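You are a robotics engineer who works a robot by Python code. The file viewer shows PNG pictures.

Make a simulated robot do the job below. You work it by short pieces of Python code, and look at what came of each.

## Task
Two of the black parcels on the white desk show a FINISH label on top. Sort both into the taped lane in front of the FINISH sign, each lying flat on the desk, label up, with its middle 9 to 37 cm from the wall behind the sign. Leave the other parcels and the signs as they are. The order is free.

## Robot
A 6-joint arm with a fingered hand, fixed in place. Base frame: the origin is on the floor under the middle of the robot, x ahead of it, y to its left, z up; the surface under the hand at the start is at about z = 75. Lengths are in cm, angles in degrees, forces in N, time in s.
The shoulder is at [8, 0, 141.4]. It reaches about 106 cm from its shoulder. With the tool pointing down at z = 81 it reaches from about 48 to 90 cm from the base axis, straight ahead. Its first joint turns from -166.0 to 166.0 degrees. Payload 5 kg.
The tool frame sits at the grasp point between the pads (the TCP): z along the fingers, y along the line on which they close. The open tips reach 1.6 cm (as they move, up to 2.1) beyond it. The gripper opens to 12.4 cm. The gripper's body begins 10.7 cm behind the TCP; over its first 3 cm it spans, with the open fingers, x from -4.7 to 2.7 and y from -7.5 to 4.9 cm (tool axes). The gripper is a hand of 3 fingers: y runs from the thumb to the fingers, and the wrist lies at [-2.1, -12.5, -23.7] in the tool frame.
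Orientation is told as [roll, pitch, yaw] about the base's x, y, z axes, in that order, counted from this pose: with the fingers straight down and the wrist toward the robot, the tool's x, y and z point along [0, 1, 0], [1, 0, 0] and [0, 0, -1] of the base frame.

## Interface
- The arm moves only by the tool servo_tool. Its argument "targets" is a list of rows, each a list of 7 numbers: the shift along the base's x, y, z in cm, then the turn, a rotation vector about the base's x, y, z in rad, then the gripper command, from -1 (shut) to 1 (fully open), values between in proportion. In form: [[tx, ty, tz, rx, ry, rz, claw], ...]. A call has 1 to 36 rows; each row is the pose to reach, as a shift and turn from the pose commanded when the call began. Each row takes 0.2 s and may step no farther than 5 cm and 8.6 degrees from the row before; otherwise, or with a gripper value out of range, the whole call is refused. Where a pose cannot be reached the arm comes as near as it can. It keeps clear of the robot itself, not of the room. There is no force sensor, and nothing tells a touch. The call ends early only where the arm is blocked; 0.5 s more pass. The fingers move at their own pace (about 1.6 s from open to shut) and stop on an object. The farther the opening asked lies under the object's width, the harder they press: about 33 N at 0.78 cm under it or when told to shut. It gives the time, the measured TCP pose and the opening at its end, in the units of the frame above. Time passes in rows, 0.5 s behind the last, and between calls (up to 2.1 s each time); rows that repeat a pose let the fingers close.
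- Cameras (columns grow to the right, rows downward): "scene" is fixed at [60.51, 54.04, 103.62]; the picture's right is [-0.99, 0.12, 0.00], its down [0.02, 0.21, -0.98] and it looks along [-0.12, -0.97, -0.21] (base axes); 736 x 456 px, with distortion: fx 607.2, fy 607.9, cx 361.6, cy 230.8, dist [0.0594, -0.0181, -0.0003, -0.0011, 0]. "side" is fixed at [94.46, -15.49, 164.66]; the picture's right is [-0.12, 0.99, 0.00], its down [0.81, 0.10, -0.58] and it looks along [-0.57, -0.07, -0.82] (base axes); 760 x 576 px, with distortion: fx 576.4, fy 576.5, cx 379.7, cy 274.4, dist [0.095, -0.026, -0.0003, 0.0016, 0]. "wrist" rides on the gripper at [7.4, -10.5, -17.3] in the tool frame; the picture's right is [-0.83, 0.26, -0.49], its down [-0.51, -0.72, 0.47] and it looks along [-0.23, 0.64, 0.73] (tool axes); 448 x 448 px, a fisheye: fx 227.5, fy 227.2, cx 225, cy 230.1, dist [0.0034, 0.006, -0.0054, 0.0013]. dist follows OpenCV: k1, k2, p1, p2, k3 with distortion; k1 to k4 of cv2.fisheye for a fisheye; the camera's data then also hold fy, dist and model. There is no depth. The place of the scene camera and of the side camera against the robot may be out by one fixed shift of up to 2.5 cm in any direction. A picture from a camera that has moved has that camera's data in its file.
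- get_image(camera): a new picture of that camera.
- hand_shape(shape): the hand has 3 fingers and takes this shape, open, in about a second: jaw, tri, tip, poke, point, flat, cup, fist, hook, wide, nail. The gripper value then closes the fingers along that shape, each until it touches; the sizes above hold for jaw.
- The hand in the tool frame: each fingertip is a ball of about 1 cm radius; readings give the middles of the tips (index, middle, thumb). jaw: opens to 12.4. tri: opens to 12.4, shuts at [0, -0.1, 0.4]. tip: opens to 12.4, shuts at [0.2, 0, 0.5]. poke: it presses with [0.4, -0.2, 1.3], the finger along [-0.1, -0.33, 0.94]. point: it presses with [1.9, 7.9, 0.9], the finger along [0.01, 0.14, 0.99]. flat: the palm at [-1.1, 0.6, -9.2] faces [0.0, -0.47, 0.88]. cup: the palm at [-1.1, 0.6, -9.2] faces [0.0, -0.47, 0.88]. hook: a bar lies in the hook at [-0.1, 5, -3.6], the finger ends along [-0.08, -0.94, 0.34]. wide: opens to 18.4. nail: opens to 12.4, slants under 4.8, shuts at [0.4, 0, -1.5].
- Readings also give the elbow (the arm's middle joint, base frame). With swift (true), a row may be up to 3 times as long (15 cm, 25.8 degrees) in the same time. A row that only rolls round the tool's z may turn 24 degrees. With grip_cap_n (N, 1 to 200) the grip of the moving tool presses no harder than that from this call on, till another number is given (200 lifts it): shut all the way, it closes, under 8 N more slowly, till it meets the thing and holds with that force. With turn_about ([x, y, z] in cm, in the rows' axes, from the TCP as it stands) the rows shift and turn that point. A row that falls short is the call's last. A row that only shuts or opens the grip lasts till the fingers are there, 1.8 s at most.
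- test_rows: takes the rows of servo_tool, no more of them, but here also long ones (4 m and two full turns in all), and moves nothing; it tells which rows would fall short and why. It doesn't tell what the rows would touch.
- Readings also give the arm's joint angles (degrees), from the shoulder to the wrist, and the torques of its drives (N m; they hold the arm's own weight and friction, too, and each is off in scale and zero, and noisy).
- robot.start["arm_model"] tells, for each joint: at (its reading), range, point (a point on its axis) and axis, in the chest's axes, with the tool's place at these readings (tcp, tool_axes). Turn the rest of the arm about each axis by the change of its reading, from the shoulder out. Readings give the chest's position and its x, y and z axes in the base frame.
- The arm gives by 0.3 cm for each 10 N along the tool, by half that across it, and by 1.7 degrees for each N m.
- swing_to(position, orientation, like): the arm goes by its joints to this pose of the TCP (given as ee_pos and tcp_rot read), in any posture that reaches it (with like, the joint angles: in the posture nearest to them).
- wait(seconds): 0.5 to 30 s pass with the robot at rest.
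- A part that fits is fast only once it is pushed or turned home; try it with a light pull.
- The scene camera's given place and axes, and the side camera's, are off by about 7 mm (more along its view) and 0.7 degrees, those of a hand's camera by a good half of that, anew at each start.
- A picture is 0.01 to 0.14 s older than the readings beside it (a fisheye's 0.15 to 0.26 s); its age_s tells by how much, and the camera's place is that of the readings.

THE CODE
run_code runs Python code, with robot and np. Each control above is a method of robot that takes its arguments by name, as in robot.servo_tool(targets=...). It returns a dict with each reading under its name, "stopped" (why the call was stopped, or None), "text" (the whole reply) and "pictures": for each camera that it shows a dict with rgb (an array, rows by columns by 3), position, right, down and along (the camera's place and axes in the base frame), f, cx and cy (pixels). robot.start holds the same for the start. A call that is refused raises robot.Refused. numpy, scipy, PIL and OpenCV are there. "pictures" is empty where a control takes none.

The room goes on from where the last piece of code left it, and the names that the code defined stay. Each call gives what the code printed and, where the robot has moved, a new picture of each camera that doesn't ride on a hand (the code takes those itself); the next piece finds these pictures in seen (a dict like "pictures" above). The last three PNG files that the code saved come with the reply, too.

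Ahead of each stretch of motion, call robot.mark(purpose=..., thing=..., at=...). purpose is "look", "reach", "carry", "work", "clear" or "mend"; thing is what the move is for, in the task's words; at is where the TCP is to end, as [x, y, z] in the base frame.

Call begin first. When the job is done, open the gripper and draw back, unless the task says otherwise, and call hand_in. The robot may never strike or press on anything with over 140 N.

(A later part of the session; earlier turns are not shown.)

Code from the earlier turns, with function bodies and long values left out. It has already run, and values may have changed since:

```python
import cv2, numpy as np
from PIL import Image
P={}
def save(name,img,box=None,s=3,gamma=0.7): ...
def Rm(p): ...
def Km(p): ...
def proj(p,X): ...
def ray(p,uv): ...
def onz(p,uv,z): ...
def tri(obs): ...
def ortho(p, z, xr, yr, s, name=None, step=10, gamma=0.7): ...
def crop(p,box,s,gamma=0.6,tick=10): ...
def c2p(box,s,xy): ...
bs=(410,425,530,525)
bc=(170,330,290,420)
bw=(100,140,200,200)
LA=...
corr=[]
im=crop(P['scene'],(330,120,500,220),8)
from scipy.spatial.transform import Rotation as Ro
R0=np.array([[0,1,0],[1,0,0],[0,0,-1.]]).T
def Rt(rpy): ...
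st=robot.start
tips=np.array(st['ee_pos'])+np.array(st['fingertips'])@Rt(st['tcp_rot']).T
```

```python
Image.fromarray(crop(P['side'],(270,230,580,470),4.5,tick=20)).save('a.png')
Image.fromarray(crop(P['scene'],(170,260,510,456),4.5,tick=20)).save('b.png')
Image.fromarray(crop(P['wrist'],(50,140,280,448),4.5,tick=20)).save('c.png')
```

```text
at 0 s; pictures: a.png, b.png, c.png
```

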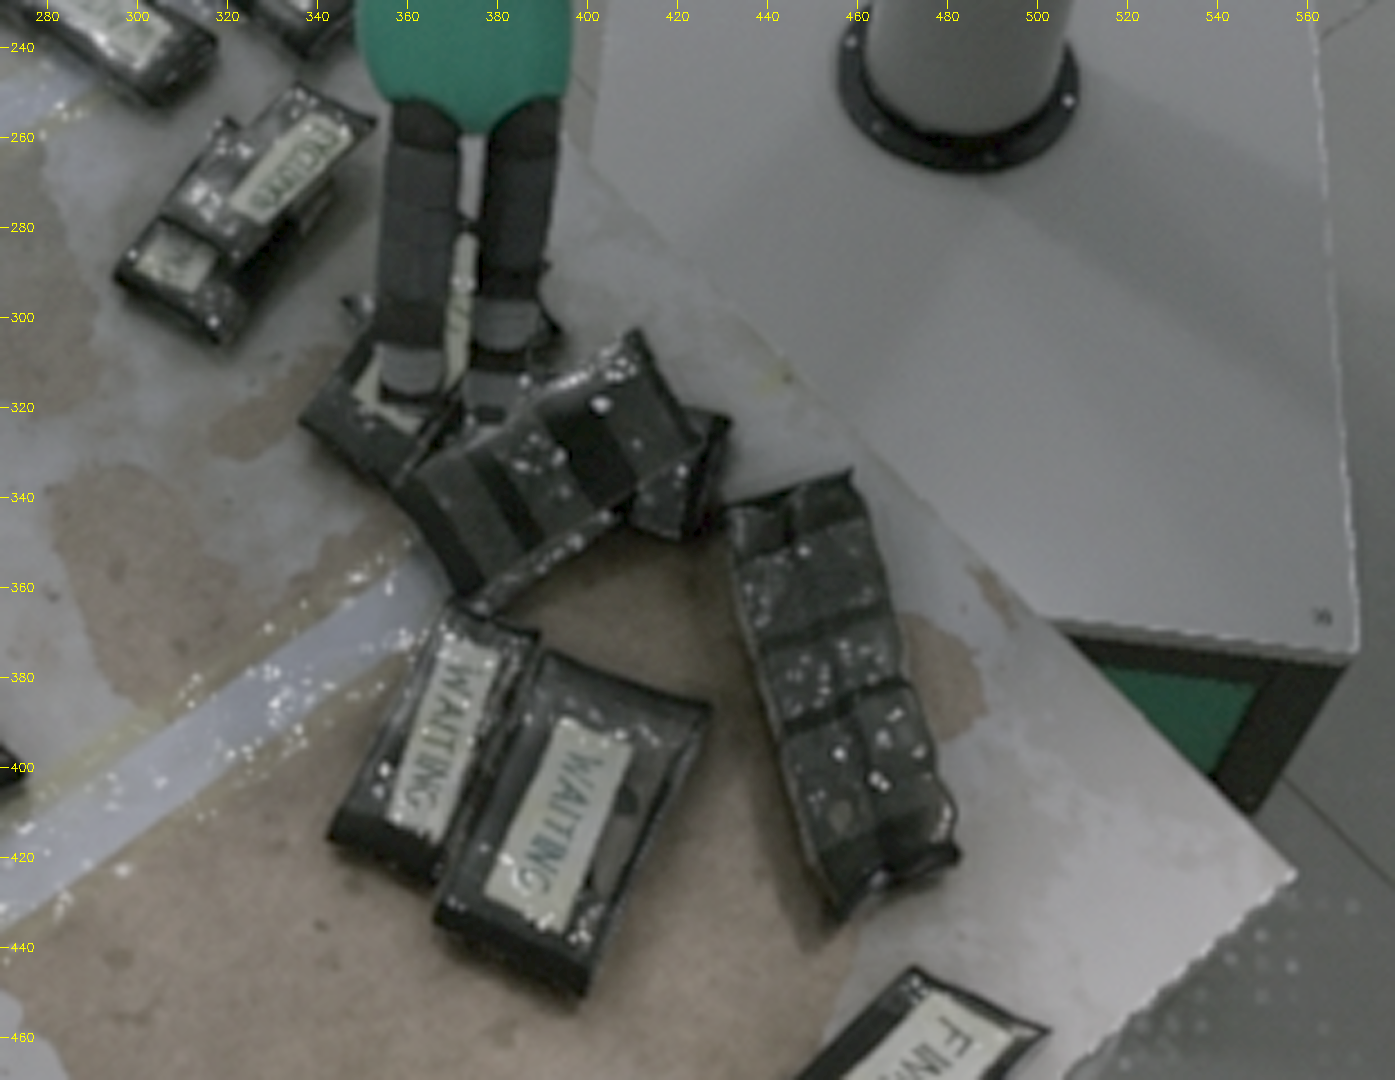

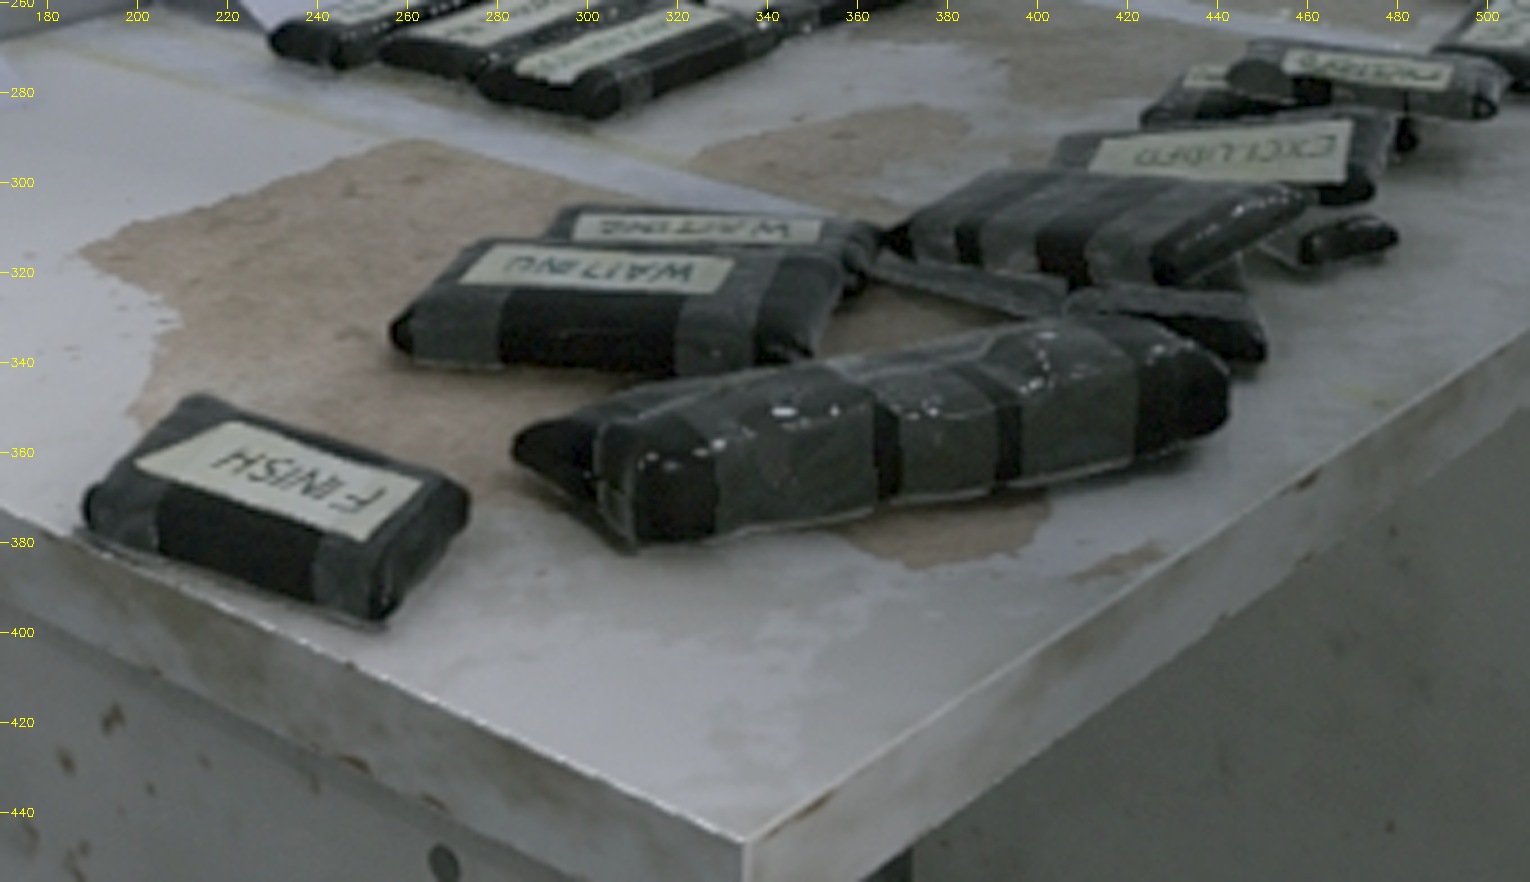

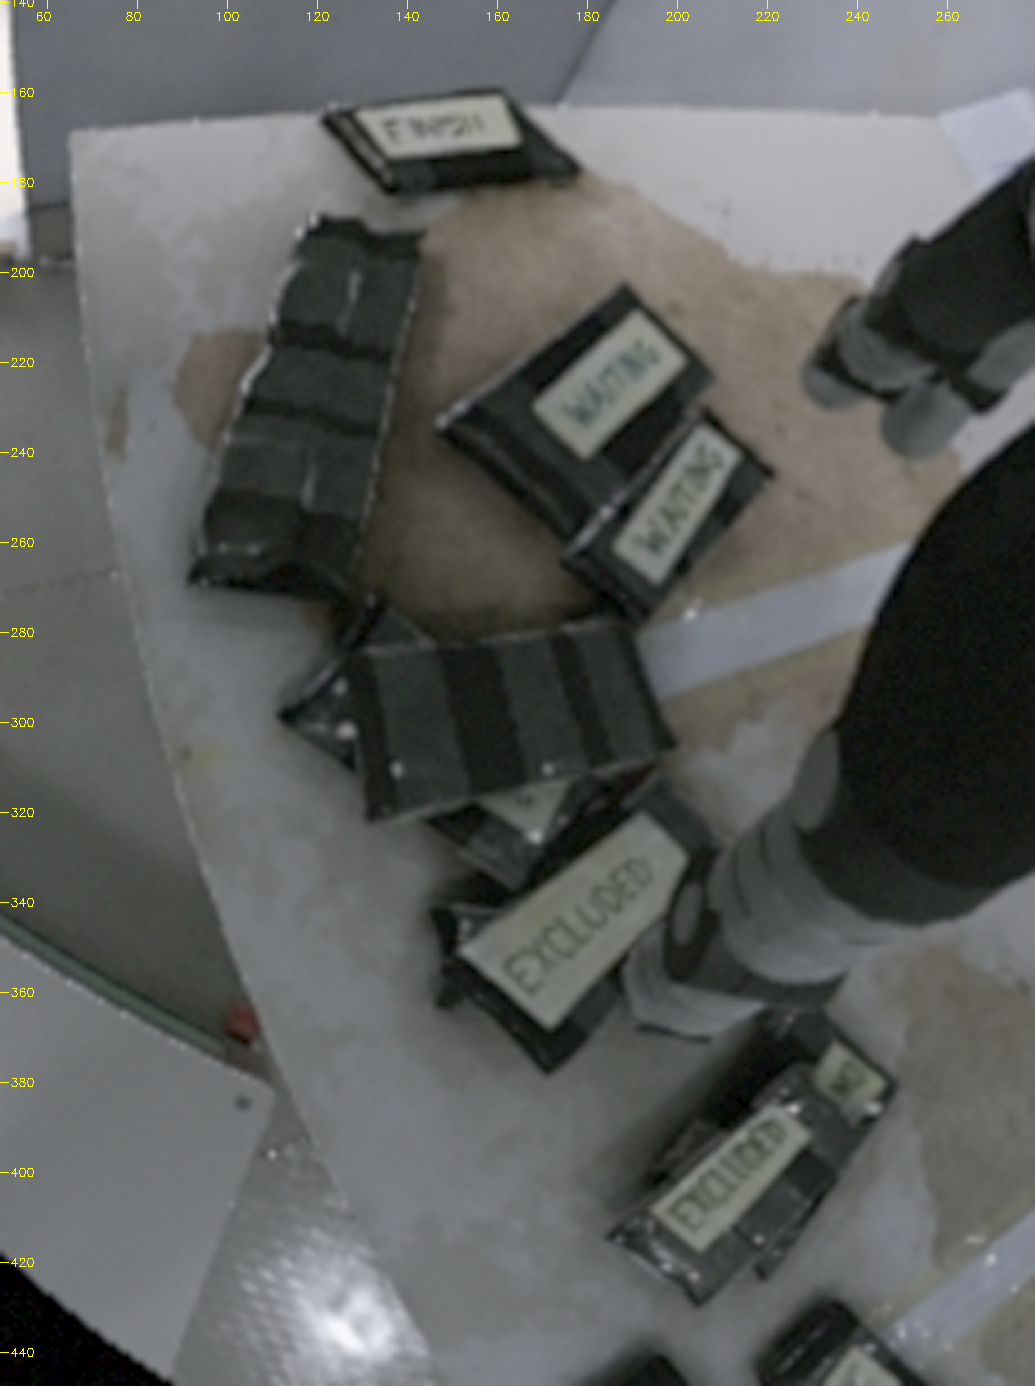

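```python
from scipy.optimize import least_squares
B={'side':(270,230),'scene':(170,260),'wrist':(50,140)}
raw=[((1297,874),(745,842),(70,130)),
((633,742),(722,293),(532,402)),((563,716),(735,258),(585,460)),((567,935),(457,283),(638,308)),((485,892),(490,247),(687,355)),
((499,655),(820,243),(613,548)),((448,638),(824,219),(657,587)),((387,823),(578,214),(742,450)),((440,843),None,(700,422)),
((352,135),(1448,88),(652,1210)),((316,117),(1452,63),(697,1252)),((232,198),(1295,51),(810,1133)),((255,224),(1283,76),(780,1108)),
((352,396),(1103,139),(690,858)),(None,(1345,183),(460,950)),(None,(1352,121),(551,1030))]
corr=corr[:4]
for t in raw:
    corr.append({c:c2p(B[c],4.5,u) for c,u in zip(['side','scene','wrist'],t) if u is not None})
# far ones: side (200,160)x10, scene (470,220)x10
far=[((1085,770),(385,502)),((1003,855),(243,493)),((742,652),(330,386)),((833,582),(482,397)), # WAITING
 ((1068,487),(732,467)),((1155,420),(885,478)),  # ON PROGRESS
 ((625,423),(580,332)),((428,567),(297,302)),((556,365),(603,305)),((342,508),(315,279))] # B label
for a,b in far: corr.append({'side':c2p((200,160),10,a),'scene':c2p((470,220),10,b)})
def adj(p,x):
    q=dict(p); q['position']=p['position']+x[:3]; R=Ro.from_rotvec(np.radians(x[3:6])).as_matrix()
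    for k in('right','down','along'): q[k]=R@p[k]
    return q
cams=['side','scene','wrist']
X0=np.array([tri([(P[c],u) for c,u in o.items()])[0] for o in corr])
gcp=[('scene',tips[0],c2p((330,120),8,(270,572)),1.5),('scene',tips[2],c2p((330,120),8,(1135,550)),1.5),
     ('side',tips[0],c2p((270,230),4.5,(497,385)),3.),('side',tips[1],c2p((270,230),4.5,(412,372)),3.)]
def res(v):
    C={c:adj(P[c],v[6*i:6*i+6]) for i,c in enumerate(cams)}; sh=v[18:21]; X=v[21:].reshape(-1,3); r=[]
    for o,x in zip(corr,X):
        for c,u in o.items(): r+=list((proj(C[c],x)[0]-u)/0.6)
    for c,x,u,s in gcp: r+=list((proj(C[c],x)[0]-u)/s)
    r+=list((v[0:3]-sh)/0.5)+list(v[3:6]/0.45)+list((v[6:9]-sh)/0.5)+list(v[9:12]/0.45)+list(v[12:15]/0.25)+list(v[15:18]/0.28)+list(sh/1.2)
    return np.array(r)
s=least_squares(res,np.r_[np.zeros(21),X0.ravel()],loss='soft_l1')
print(np.round(s.x[:21].reshape(-1,3),2),np.sqrt(np.mean(s.fun**2)))
C={c:adj(P[c],s.x[6*i:6*i+6]) for i,c in enumerate(cams)}; ADJ={c:s.x[6*i:6*i+6] for i,c in enumerate(cams)}
print(np.round(s.x[21:].reshape(-1,3),2))
print(np.round(s.fun[-29:],1))
ortho(C['side'],76,(52,80),(-22,10),35,'a.png',step=2);
ortho(C['side'],76,(5,33),(-68,-36),35,'b.png',step=2);
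```

```text
[[-0.48 -0.42  0.11]
 [-0.28 -0.06  0.05]
 [-0.65  0.43 -0.07]
 [-0.08  0.1   0.36]
 [ 0.67 -0.04 -0.68]
 [ 0.07  0.01 -0.09]
 [-0.52  0.    0.02]] 0.7029396900392937
[[ 64.36  -2.55  76.68]
 [ 63.17  -5.3   76.72]
 [ 70.    -7.25  76.74]
 [ 67.96  -9.5   76.72]
 [ 56.7    7.52  74.96]
 [ 55.7  -16.08  76.99]
 [ 55.04 -18.78  76.95]
 [ 62.87 -17.8   76.91]
 [ 61.97 -20.68  76.94]
 [ 52.51 -21.34  76.37]
 [ 52.12 -23.39  76.37]
 [ 59.51 -24.53  76.46]
 [ 59.93 -22.55  76.15]
 [ 30.7  -30.16  77.84]
 [ 29.94 -31.86  78.15]
 [ 34.66 -34.6   78.05]
 [ 35.32 -33.58  77.43]
 [ 42.72 -27.98  77.14]
 [ 36.67 -21.62  77.58]
 [ 35.44 -24.92  78.44]
 [ 24.92 -39.06  76.62]
 [ 26.92 -40.3   76.48]
 [ 23.2  -46.31  76.76]
 [ 21.05 -44.92  76.8 ]
 [ 18.16 -40.78  76.65]
 [ 16.17 -39.34  76.78]
 [ 17.22 -50.12  76.59]
 [ 21.51 -53.11  76.55]
 [ 16.05 -51.85  76.69]
 [ 20.35 -55.21  76.52]]
[ 0.   0.9 -0.3 -0.2 -0.5  0.4  0.   1.1  0.1 -0.8  0.2 -0.6 -0.1  0.1
 -0.3  0.8 -0.2 -0.2  0.2  0.8  2.7 -0.2 -2.7  0.2  0.  -0.3 -0.4  0.
  0. ]
at 0 s; pictures: a.png, b.png
```

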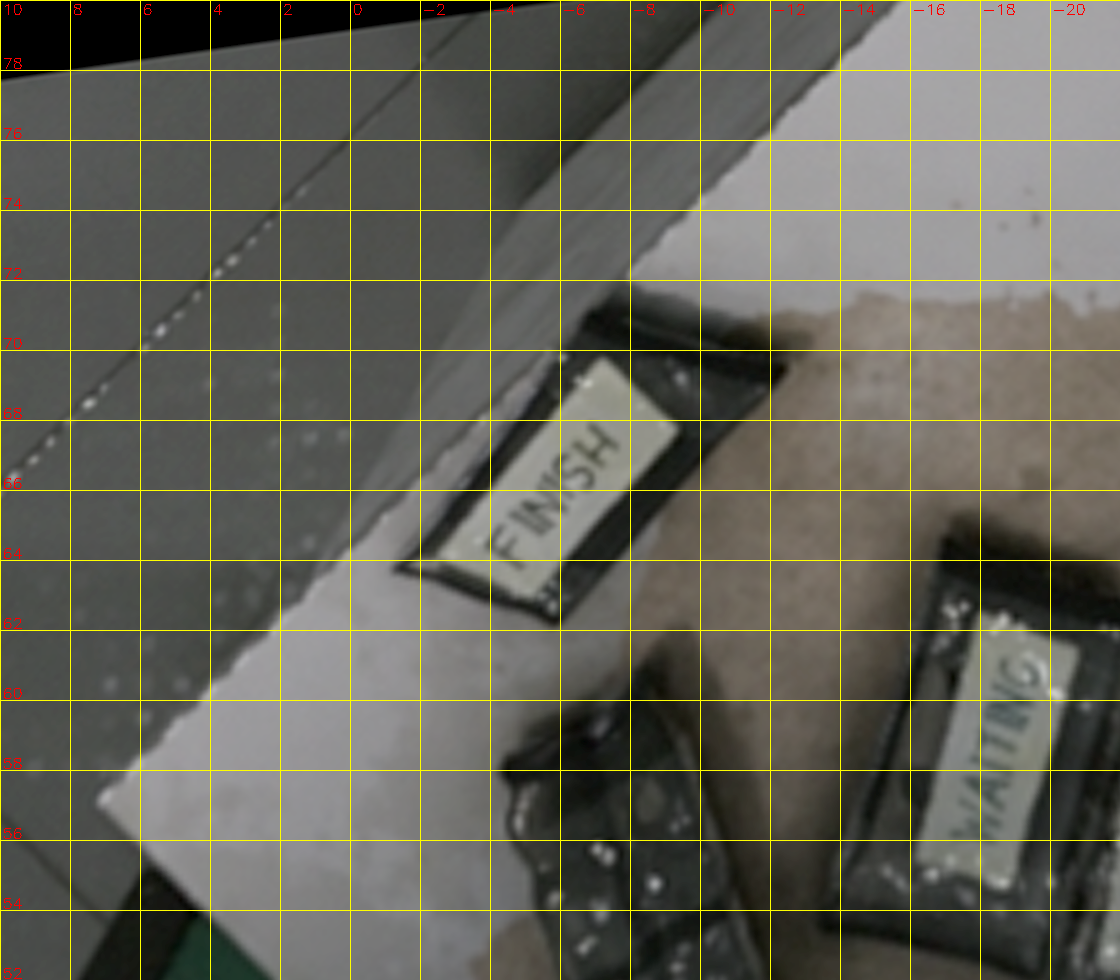

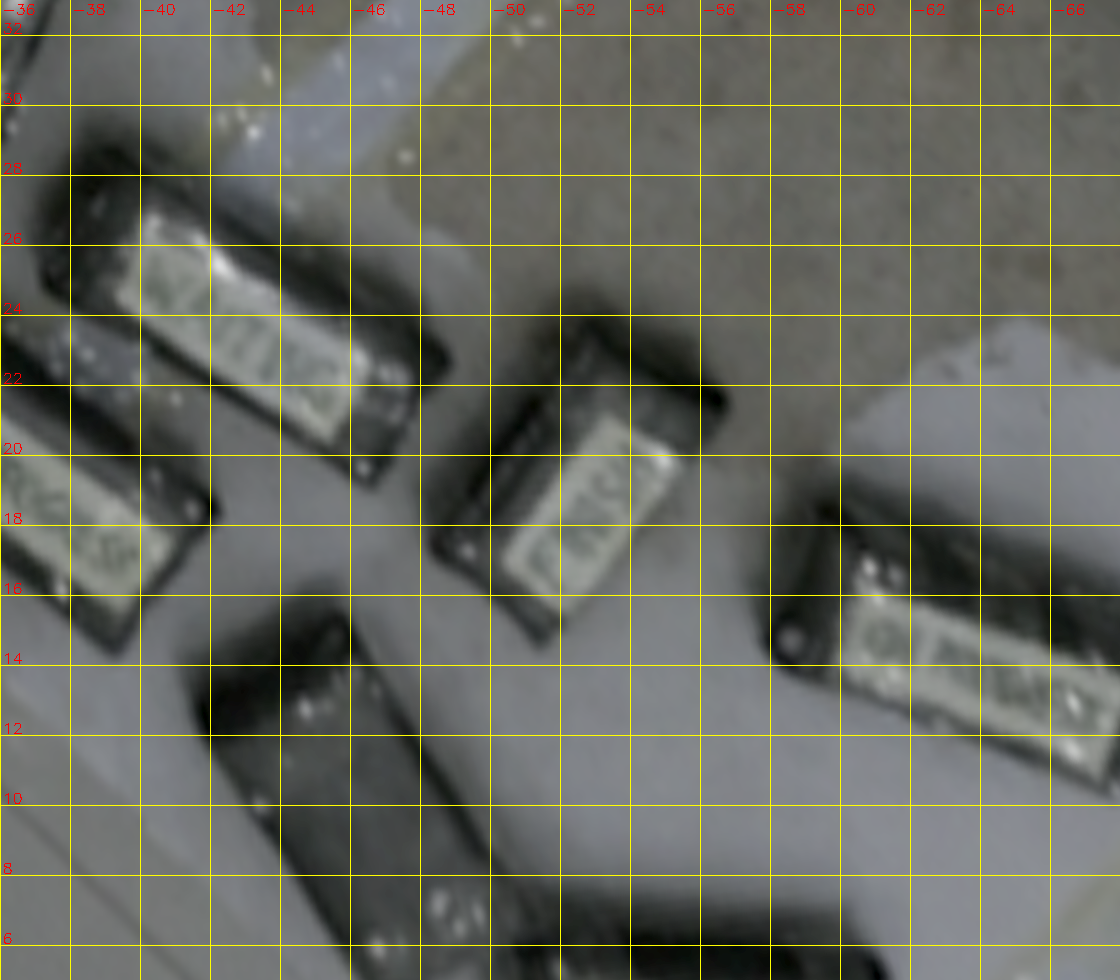

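```python
ortho(C['side'],75,(50,102),(-62,2),18,'a.png',step=5);
ortho(C['scene'],75,(50,102),(-62,2),18,'b.png',step=5);
Image.fromarray(crop(P['scene'],(0,210,260,350),5.5,tick=20)).save('c.png')
```

```text
at 0 s; pictures: a.png, b.png, c.png
```

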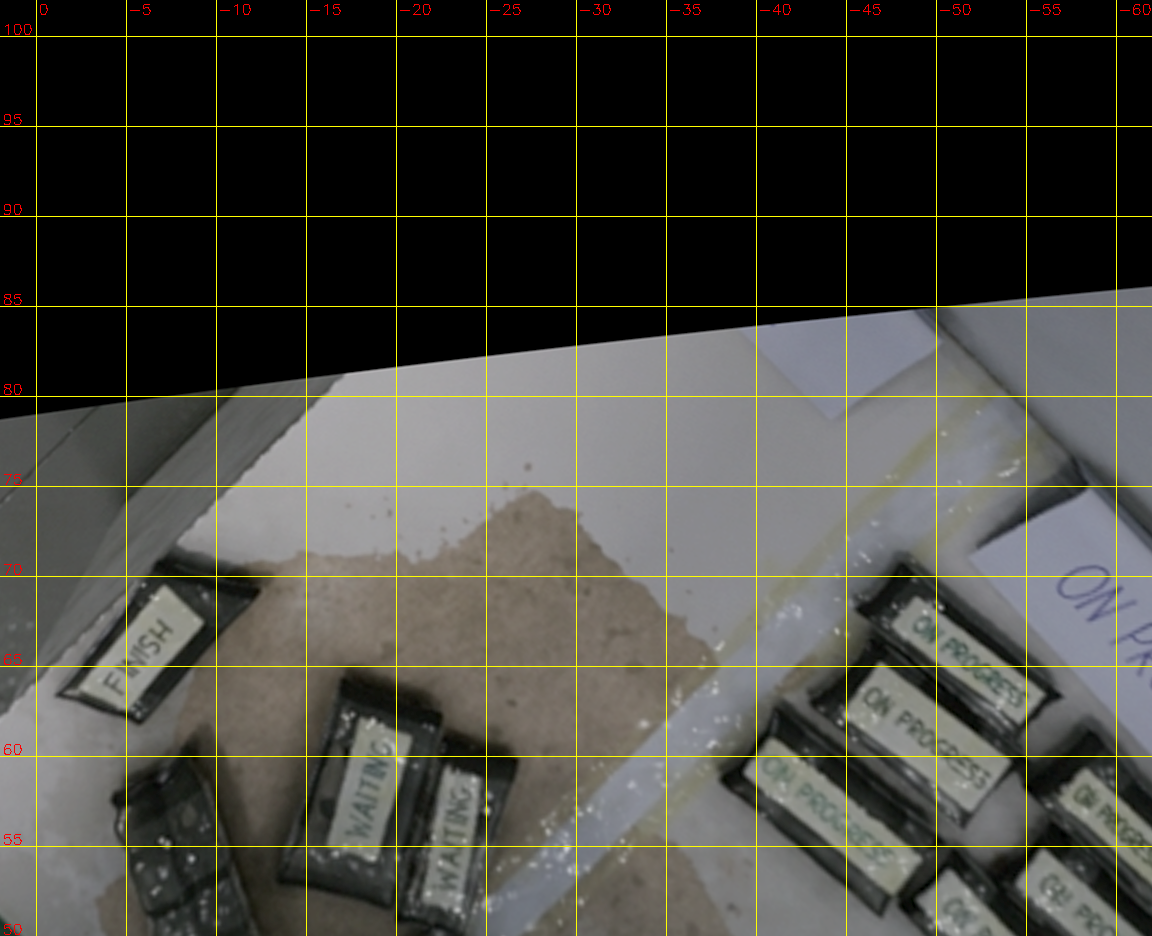

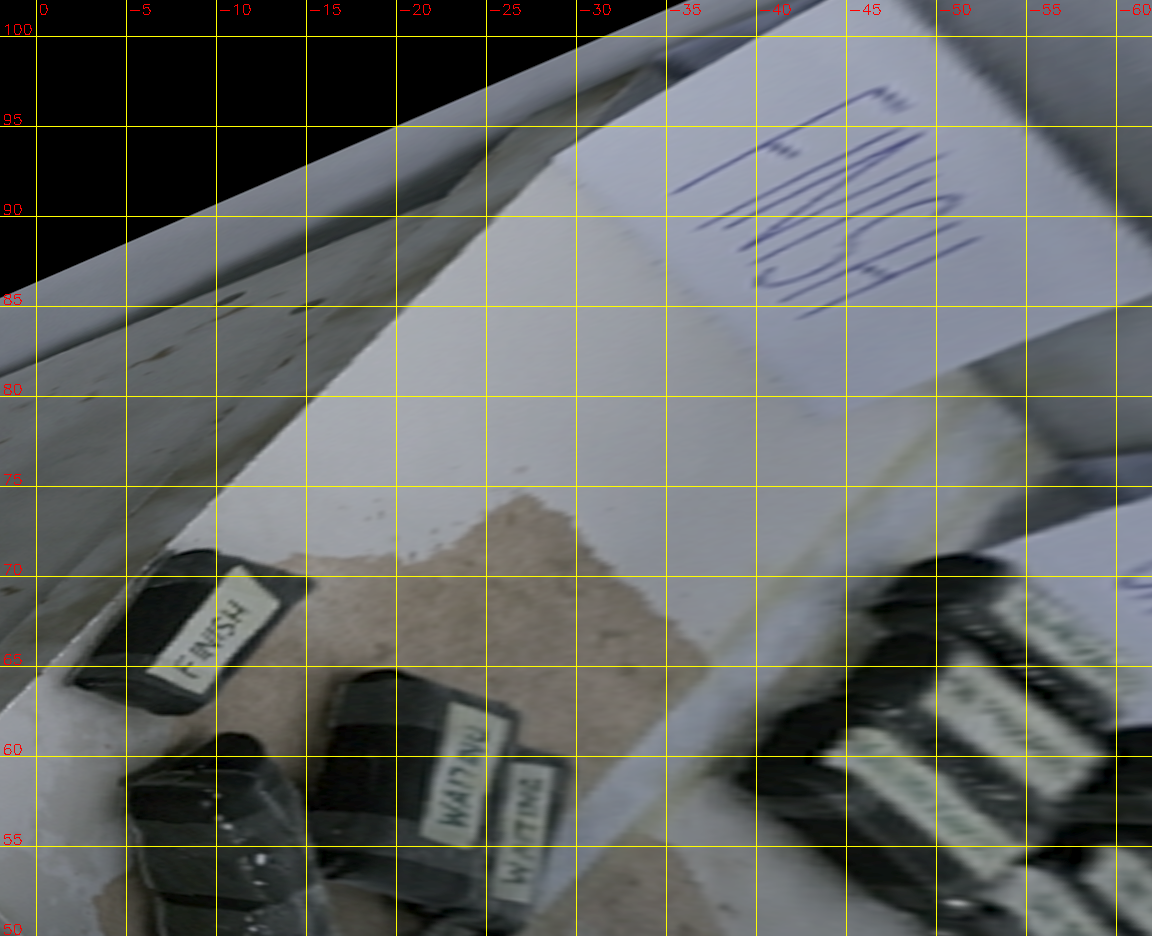

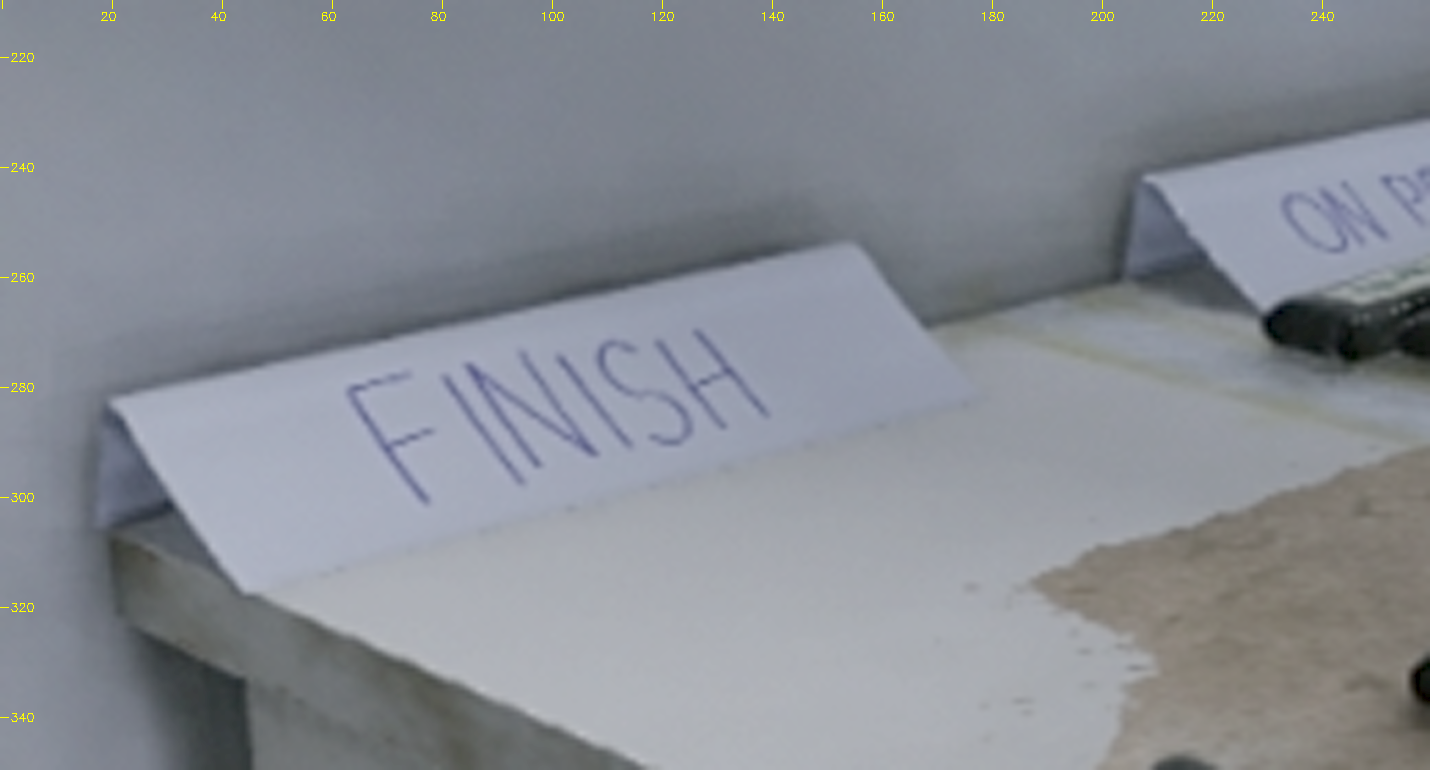

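```python
def uv2xy(u,v): return np.array([98.5-0.7071*(u+v),-34.5+0.7071*(u-v)])
def xy2uv(p): return np.array([(98.5-p[0]+p[1]+34.5)*0.7071,(98.5-p[0]-p[1]-34.5)*0.7071])
cmd={'p':np.array([43.8,-22.77,92.85]),'yaw':0.0,'g':1.0}
def row(p,yaw,g): return [*map(float,np.array(p)-cmd['p']),0.,0.,float(np.radians(yaw-cmd['yaw'])),float(g)]
def test(ws):
    r=robot.test_rows(targets=[row(w[:3],w[3],0) for w in ws]); print(r['text']); return r
pB=uv2xy(22,17.5); pA=uv2xy(24,8); print(pB,pA)
test([(19.3,-52.3,86,-35),(19.3,-52.3,77,-35),(19.3,-52.3,86,-35),(45,-42,87,-38),(*pB,84,-40),(*pB,77,-40),(*pB,84,-40),(66.65,-6.6,85,51),(66.65,-6.6,77,51),(66.65,-6.6,82,51),(*pA,82,20),(*pA,77,20),(*pA,90,20)])
for y in (25,30,35,40,45,51):
    print(y); test([(66.65,-6.6,82,51),(*pA,82,y),(*pA,77,y)])
print('B crosswise')
test([(19.3,-52.3,86,-126),(19.3,-52.3,77,-126)])
test([(19.3,-52.3,86,54),(19.3,-52.3,77,54)]);
```

```text
[ 70.56955 -31.31805] [ 75.8728 -23.1864]
every row is in reach
fingertips at the last pose, as now bent (base frame): [[82.2, -20.0, 89.6], [83.2, -22.3, 89.5], [69.1, -25.7, 89.8]]
25
every row is in reach
fingertips at the last pose, as now bent (base frame): [[81.9, -19.4, 76.6], [83.1, -21.6, 76.5], [69.3, -26.3, 76.8]]
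30
every row is in reach
fingertips at the last pose, as now bent (base frame): [[81.5, -18.9, 76.6], [82.9, -21.0, 76.5], [69.6, -26.8, 76.8]]
35
every row is in reach
fingertips at the last pose, as now bent (base frame): [[81.1, -18.4, 76.6], [82.7, -20.4, 76.5], [70.0, -27.4, 76.8]]
40
would fall short: row 3 (row 3: the arm is stretched; short by 1.1 cm and 0.0 degrees; no clear posture reaches the last pose from here; it does with the tool turned by [-23.0, -19.0, 0.0] degrees about the base axes)
fingertips at the last pose, as now bent (base frame): [[80.7, -18.0, 76.6], [82.4, -19.8, 76.5], [70.3, -27.9, 76.8]]
45
would fall short: row 3 (row 3: the arm is stretched; short by 3.0 cm and 0.0 degrees; no clear posture reaches the last pose from here; it does with the tool turned by [-21.0, -21.0, 0.0] degrees about the base axes)
fingertips at the last pose, as now bent (base frame): [[80.2, -17.6, 76.6], [82.1, -19.3, 76.5], [70.8, -28.3, 76.8]]
51
would fall short: row 2, 3 (row 2: the arm is stretched; short by 0.4 cm and 0.0 degrees; no clear posture reaches the last pose from here; it does with the tool turned by [-19.0, -23.0, 0.0] degrees about the base axes)
fingertips at the last pose, as now bent (base frame): [[79.6, -17.1, 76.6], [81.6, -18.6, 76.5], [71.3, -28.8, 76.8]]
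B crosswise
every row is in reach
fingertips at the last pose, as now bent (base frame): [[15.8, -58.6, 76.6], [13.8, -57.2, 76.5], [23.5, -46.5, 76.8]]
would fall short: row 1, 2 (row 1: joint 5 at its end (1 is at the shoulder); short by 19.4 cm and 27.0 degrees; another posture of the arm reaches the last pose)
fingertips at the last pose, as now bent (base frame): [[22.7, -46.1, 76.6], [24.8, -47.5, 76.5], [15.0, -58.2, 76.8]]
at 0 s; pictures: scene, side
```

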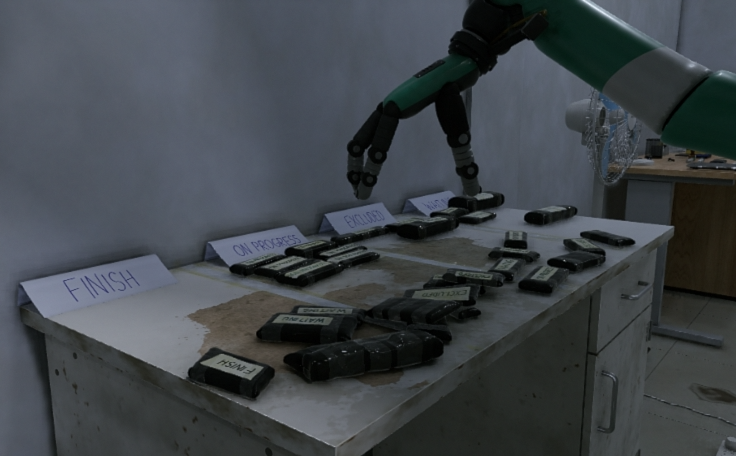

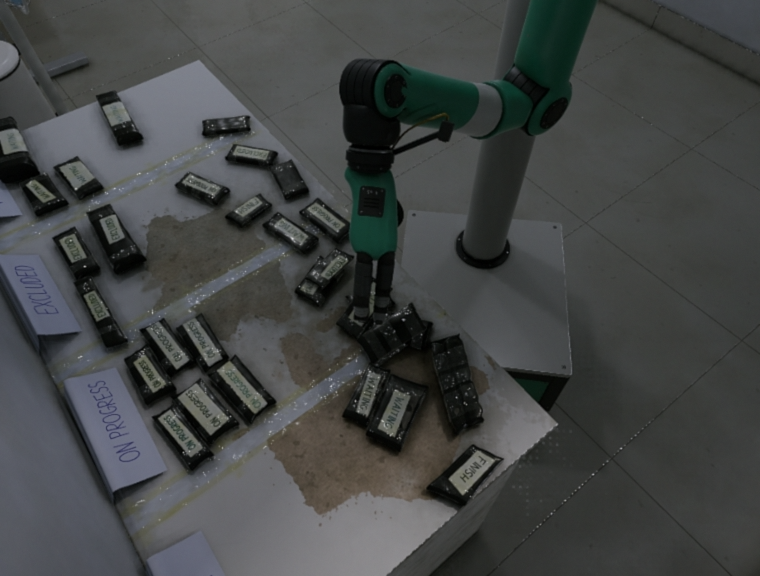

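```python
from scipy.interpolate import PchipInterpolator
def G(w): return float(np.clip(2*w/12.4-1,-1,1))
def path(ws,vmax=4.2,wmax=7.5,ease=0.6,nmin=2):
    """ws: waypoints (x,y,z,yaw,g); one flowing path from the commanded pose"""
    W=np.array([[*cmd['p'],cmd['yaw'],cmd['g']]]+[list(w) for w in ws],float)
    d=np.maximum(np.linalg.norm(np.diff(W[:,:3],axis=0),axis=1)/vmax,np.abs(np.diff(W[:,3]))/wmax)+1e-6
    s=np.r_[0,np.cumsum(d)]; f=PchipInterpolator(s,W)
    n=max(nmin,int(np.ceil(s[-1])))
    while True:
        t=np.linspace(0,1,n+1); tt=(1-ease)*t+ease*(3*t*t-2*t**3)
        Q=f(tt*s[-1]); 
        if np.linalg.norm(np.diff(Q[:,:3],axis=0),axis=1).max()<=vmax*1.1 and np.abs(np.diff(Q[:,3])).max()<=wmax*1.1: break
        n+=1
    return Q[1:]
last={}
def run(Q,**kw):
    global last
    rows=[row(q[:3],q[3],np.clip(q[4],-1,1)) for q in Q]
    r=robot.servo_tool(targets=rows,**kw); last=r
    cmd['p']=np.array(Q[-1][:3],float); cmd['yaw']=float(Q[-1][3]); cmd['g']=float(Q[-1][4])
    print(len(rows),'rows;',r['text']); return r
def tipsof(r): return np.array(r['ee_pos'])+np.array(r['fingertips'])@Rt(r['tcp_rot']).T
def wrist():
    p=robot.get_image(camera='wrist')['pictures']['wrist']; return p
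robot.mark(purpose='reach',thing='FINISH parcel among the loose parcels',at=[19.3,-52.3,77.0])
Q=path([(21.5,-49.6,86.5,-33,G(10.3)),(19.3,-52.3,82.5,-35,G(10.3))])
print(np.round(Q,1))
r=run(Q)
W1=wrist(); r1=r
print(tipsof(r))
Image.fromarray(crop(W1,(0,0,448,448),2.5,tick=50)).save('a.png')
```

```text
[[ 42.3 -24.5  92.8  -2.5   1. ]
 [ 40.2 -27.   92.7  -6.1   0.9]
 [ 37.7 -30.   92.5 -10.3   0.9]
 [ 35.  -33.3  92.1 -14.7   0.8]
 [ 32.2 -36.6  91.5 -19.    0.8]
 [ 29.5 -39.9  90.7 -23.    0.7]
 [ 27.  -42.9  89.7 -26.5   0.7]
 [ 24.7 -45.7  88.5 -29.4   0.7]
 [ 22.8 -48.1  87.4 -31.7   0.7]
 [ 21.1 -50.   86.2 -33.4   0.7]
 [ 20.  -51.4  84.1 -34.4   0.7]
 [ 19.3 -52.3  82.5 -35.    0.7]]
12 rows; t: 2.9
ee_pos: [19.2, -52.29, 82.46]
tcp_rot: [0.0, 0.0, -35.1]
grip_width: 10.29
shape: jaw
fingertips: [[0.84, 6.17, 0.47], [-1.48, 6.1, 0.5], [-0.05, -6.23, 0.32]]
joint angles: [90.3, 8.8, 0.0, 95.6, 30.0, -82.2, -53.5]
joint torques: [0.99, 12.96, 0.3, 10.06, 1.44, 0.71, 0.01]
elbow: [8.11, -10.25, 100.98]
joints allow a turn about the tool's z of: [150.0, -70.0]
chest position: [0.01, -0.07, 141.3]
chest axes: [[1.0, 0.0, 0.0], [0.0, 1.0, 0.0], [0.0, 0.0, 1.0]]
[[ 24.73098817 -55.15053664  81.99      ]
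 [ 23.3397055  -57.00839362  81.96      ]
 [ 14.074177   -48.74862477  82.14      ]]
at 3 s; pictures: scene, side, a.png
```

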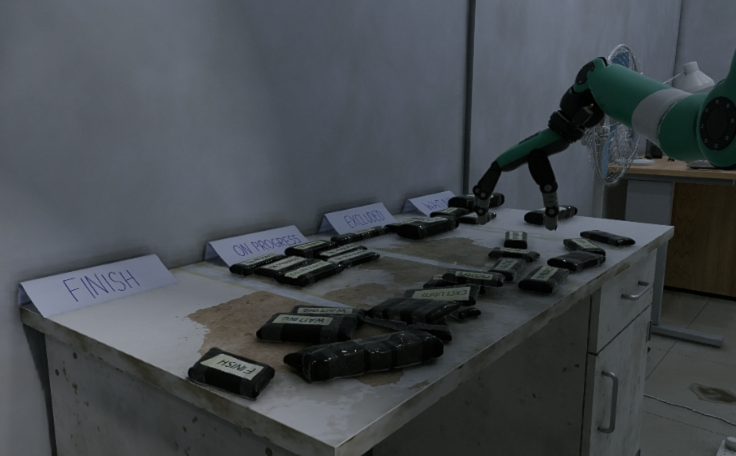

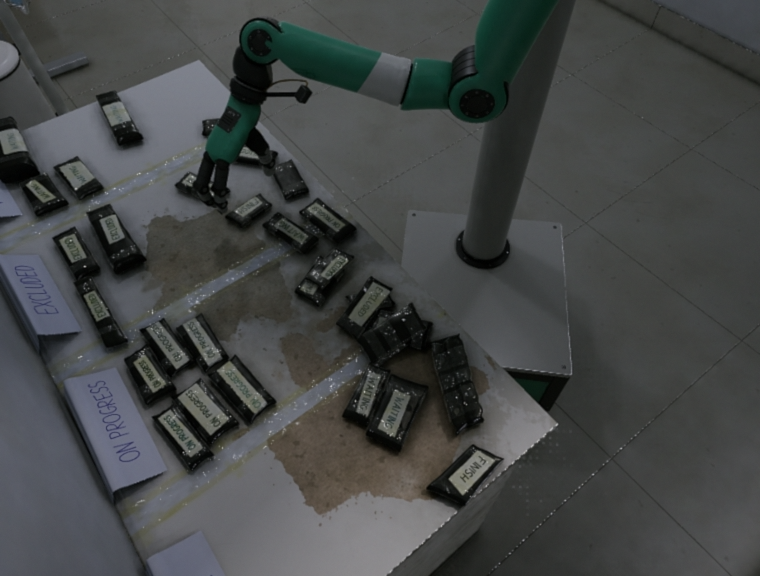

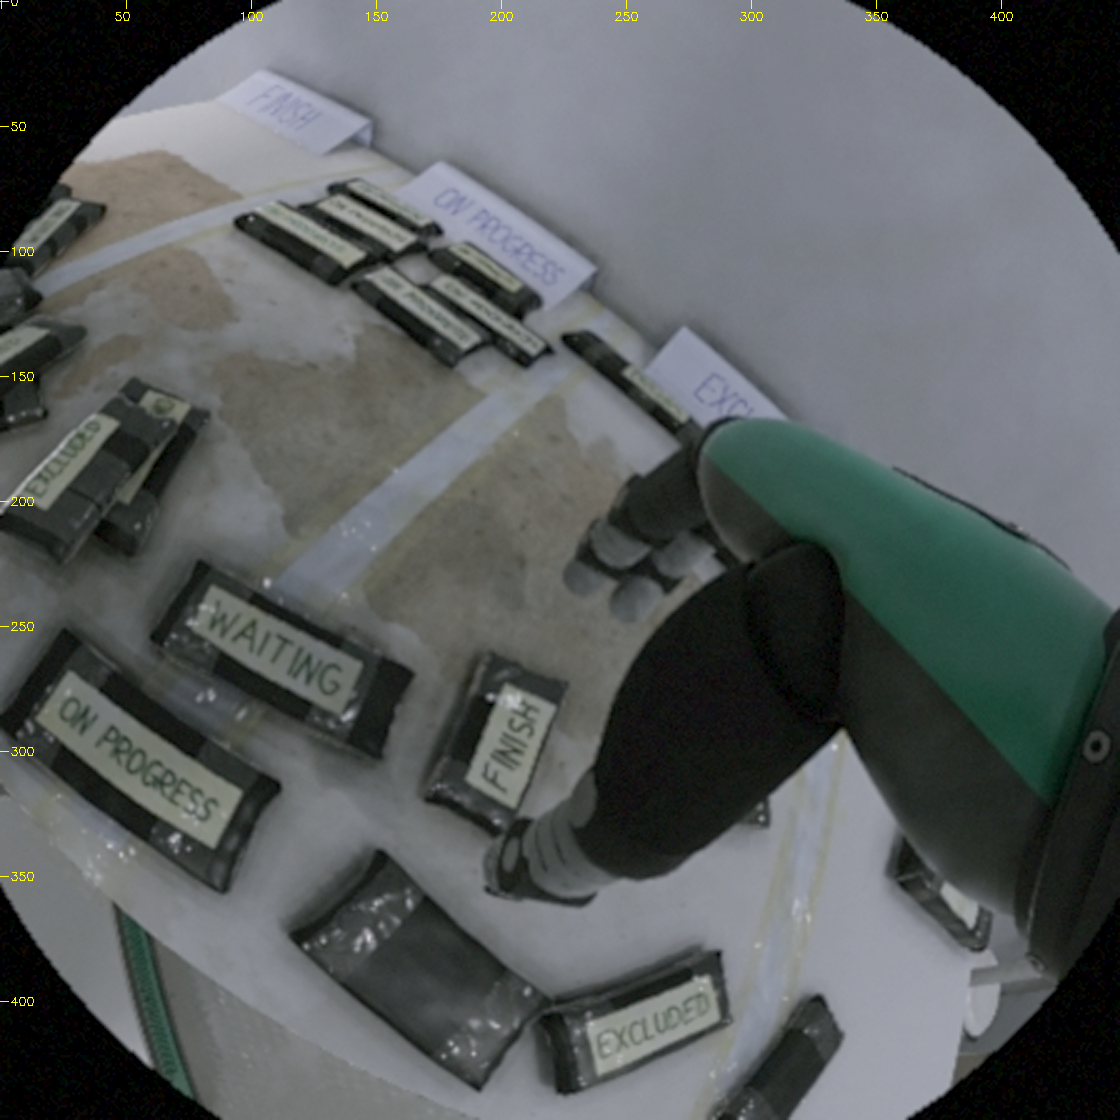

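```python
S1=dict(seen)
Image.fromarray(crop(W1,(0,140,300,448),4.5,tick=20)).save('a.png')
im=crop(S1['scene'],(460,180,600,290),9)
T=tipsof(r1)
for u in proj(C['scene'],T): cv2.circle(im,(int((u[0]-460+.5)*9),int((u[1]-180+.5)*9)),int(9*607/112),(255,0,0),1)
Image.fromarray(im).save('b.png')
im=crop(S1['side'],(180,130,310,240),9)
for u in proj(C['side'],T): cv2.circle(im,(int((u[0]-180+.5)*9),int((u[1]-130+.5)*9)),int(9*576/112),(255,0,0),1)
Image.fromarray(im).save('c.png')
```

```text
at 3 s; pictures: a.png, b.png, c.png
```

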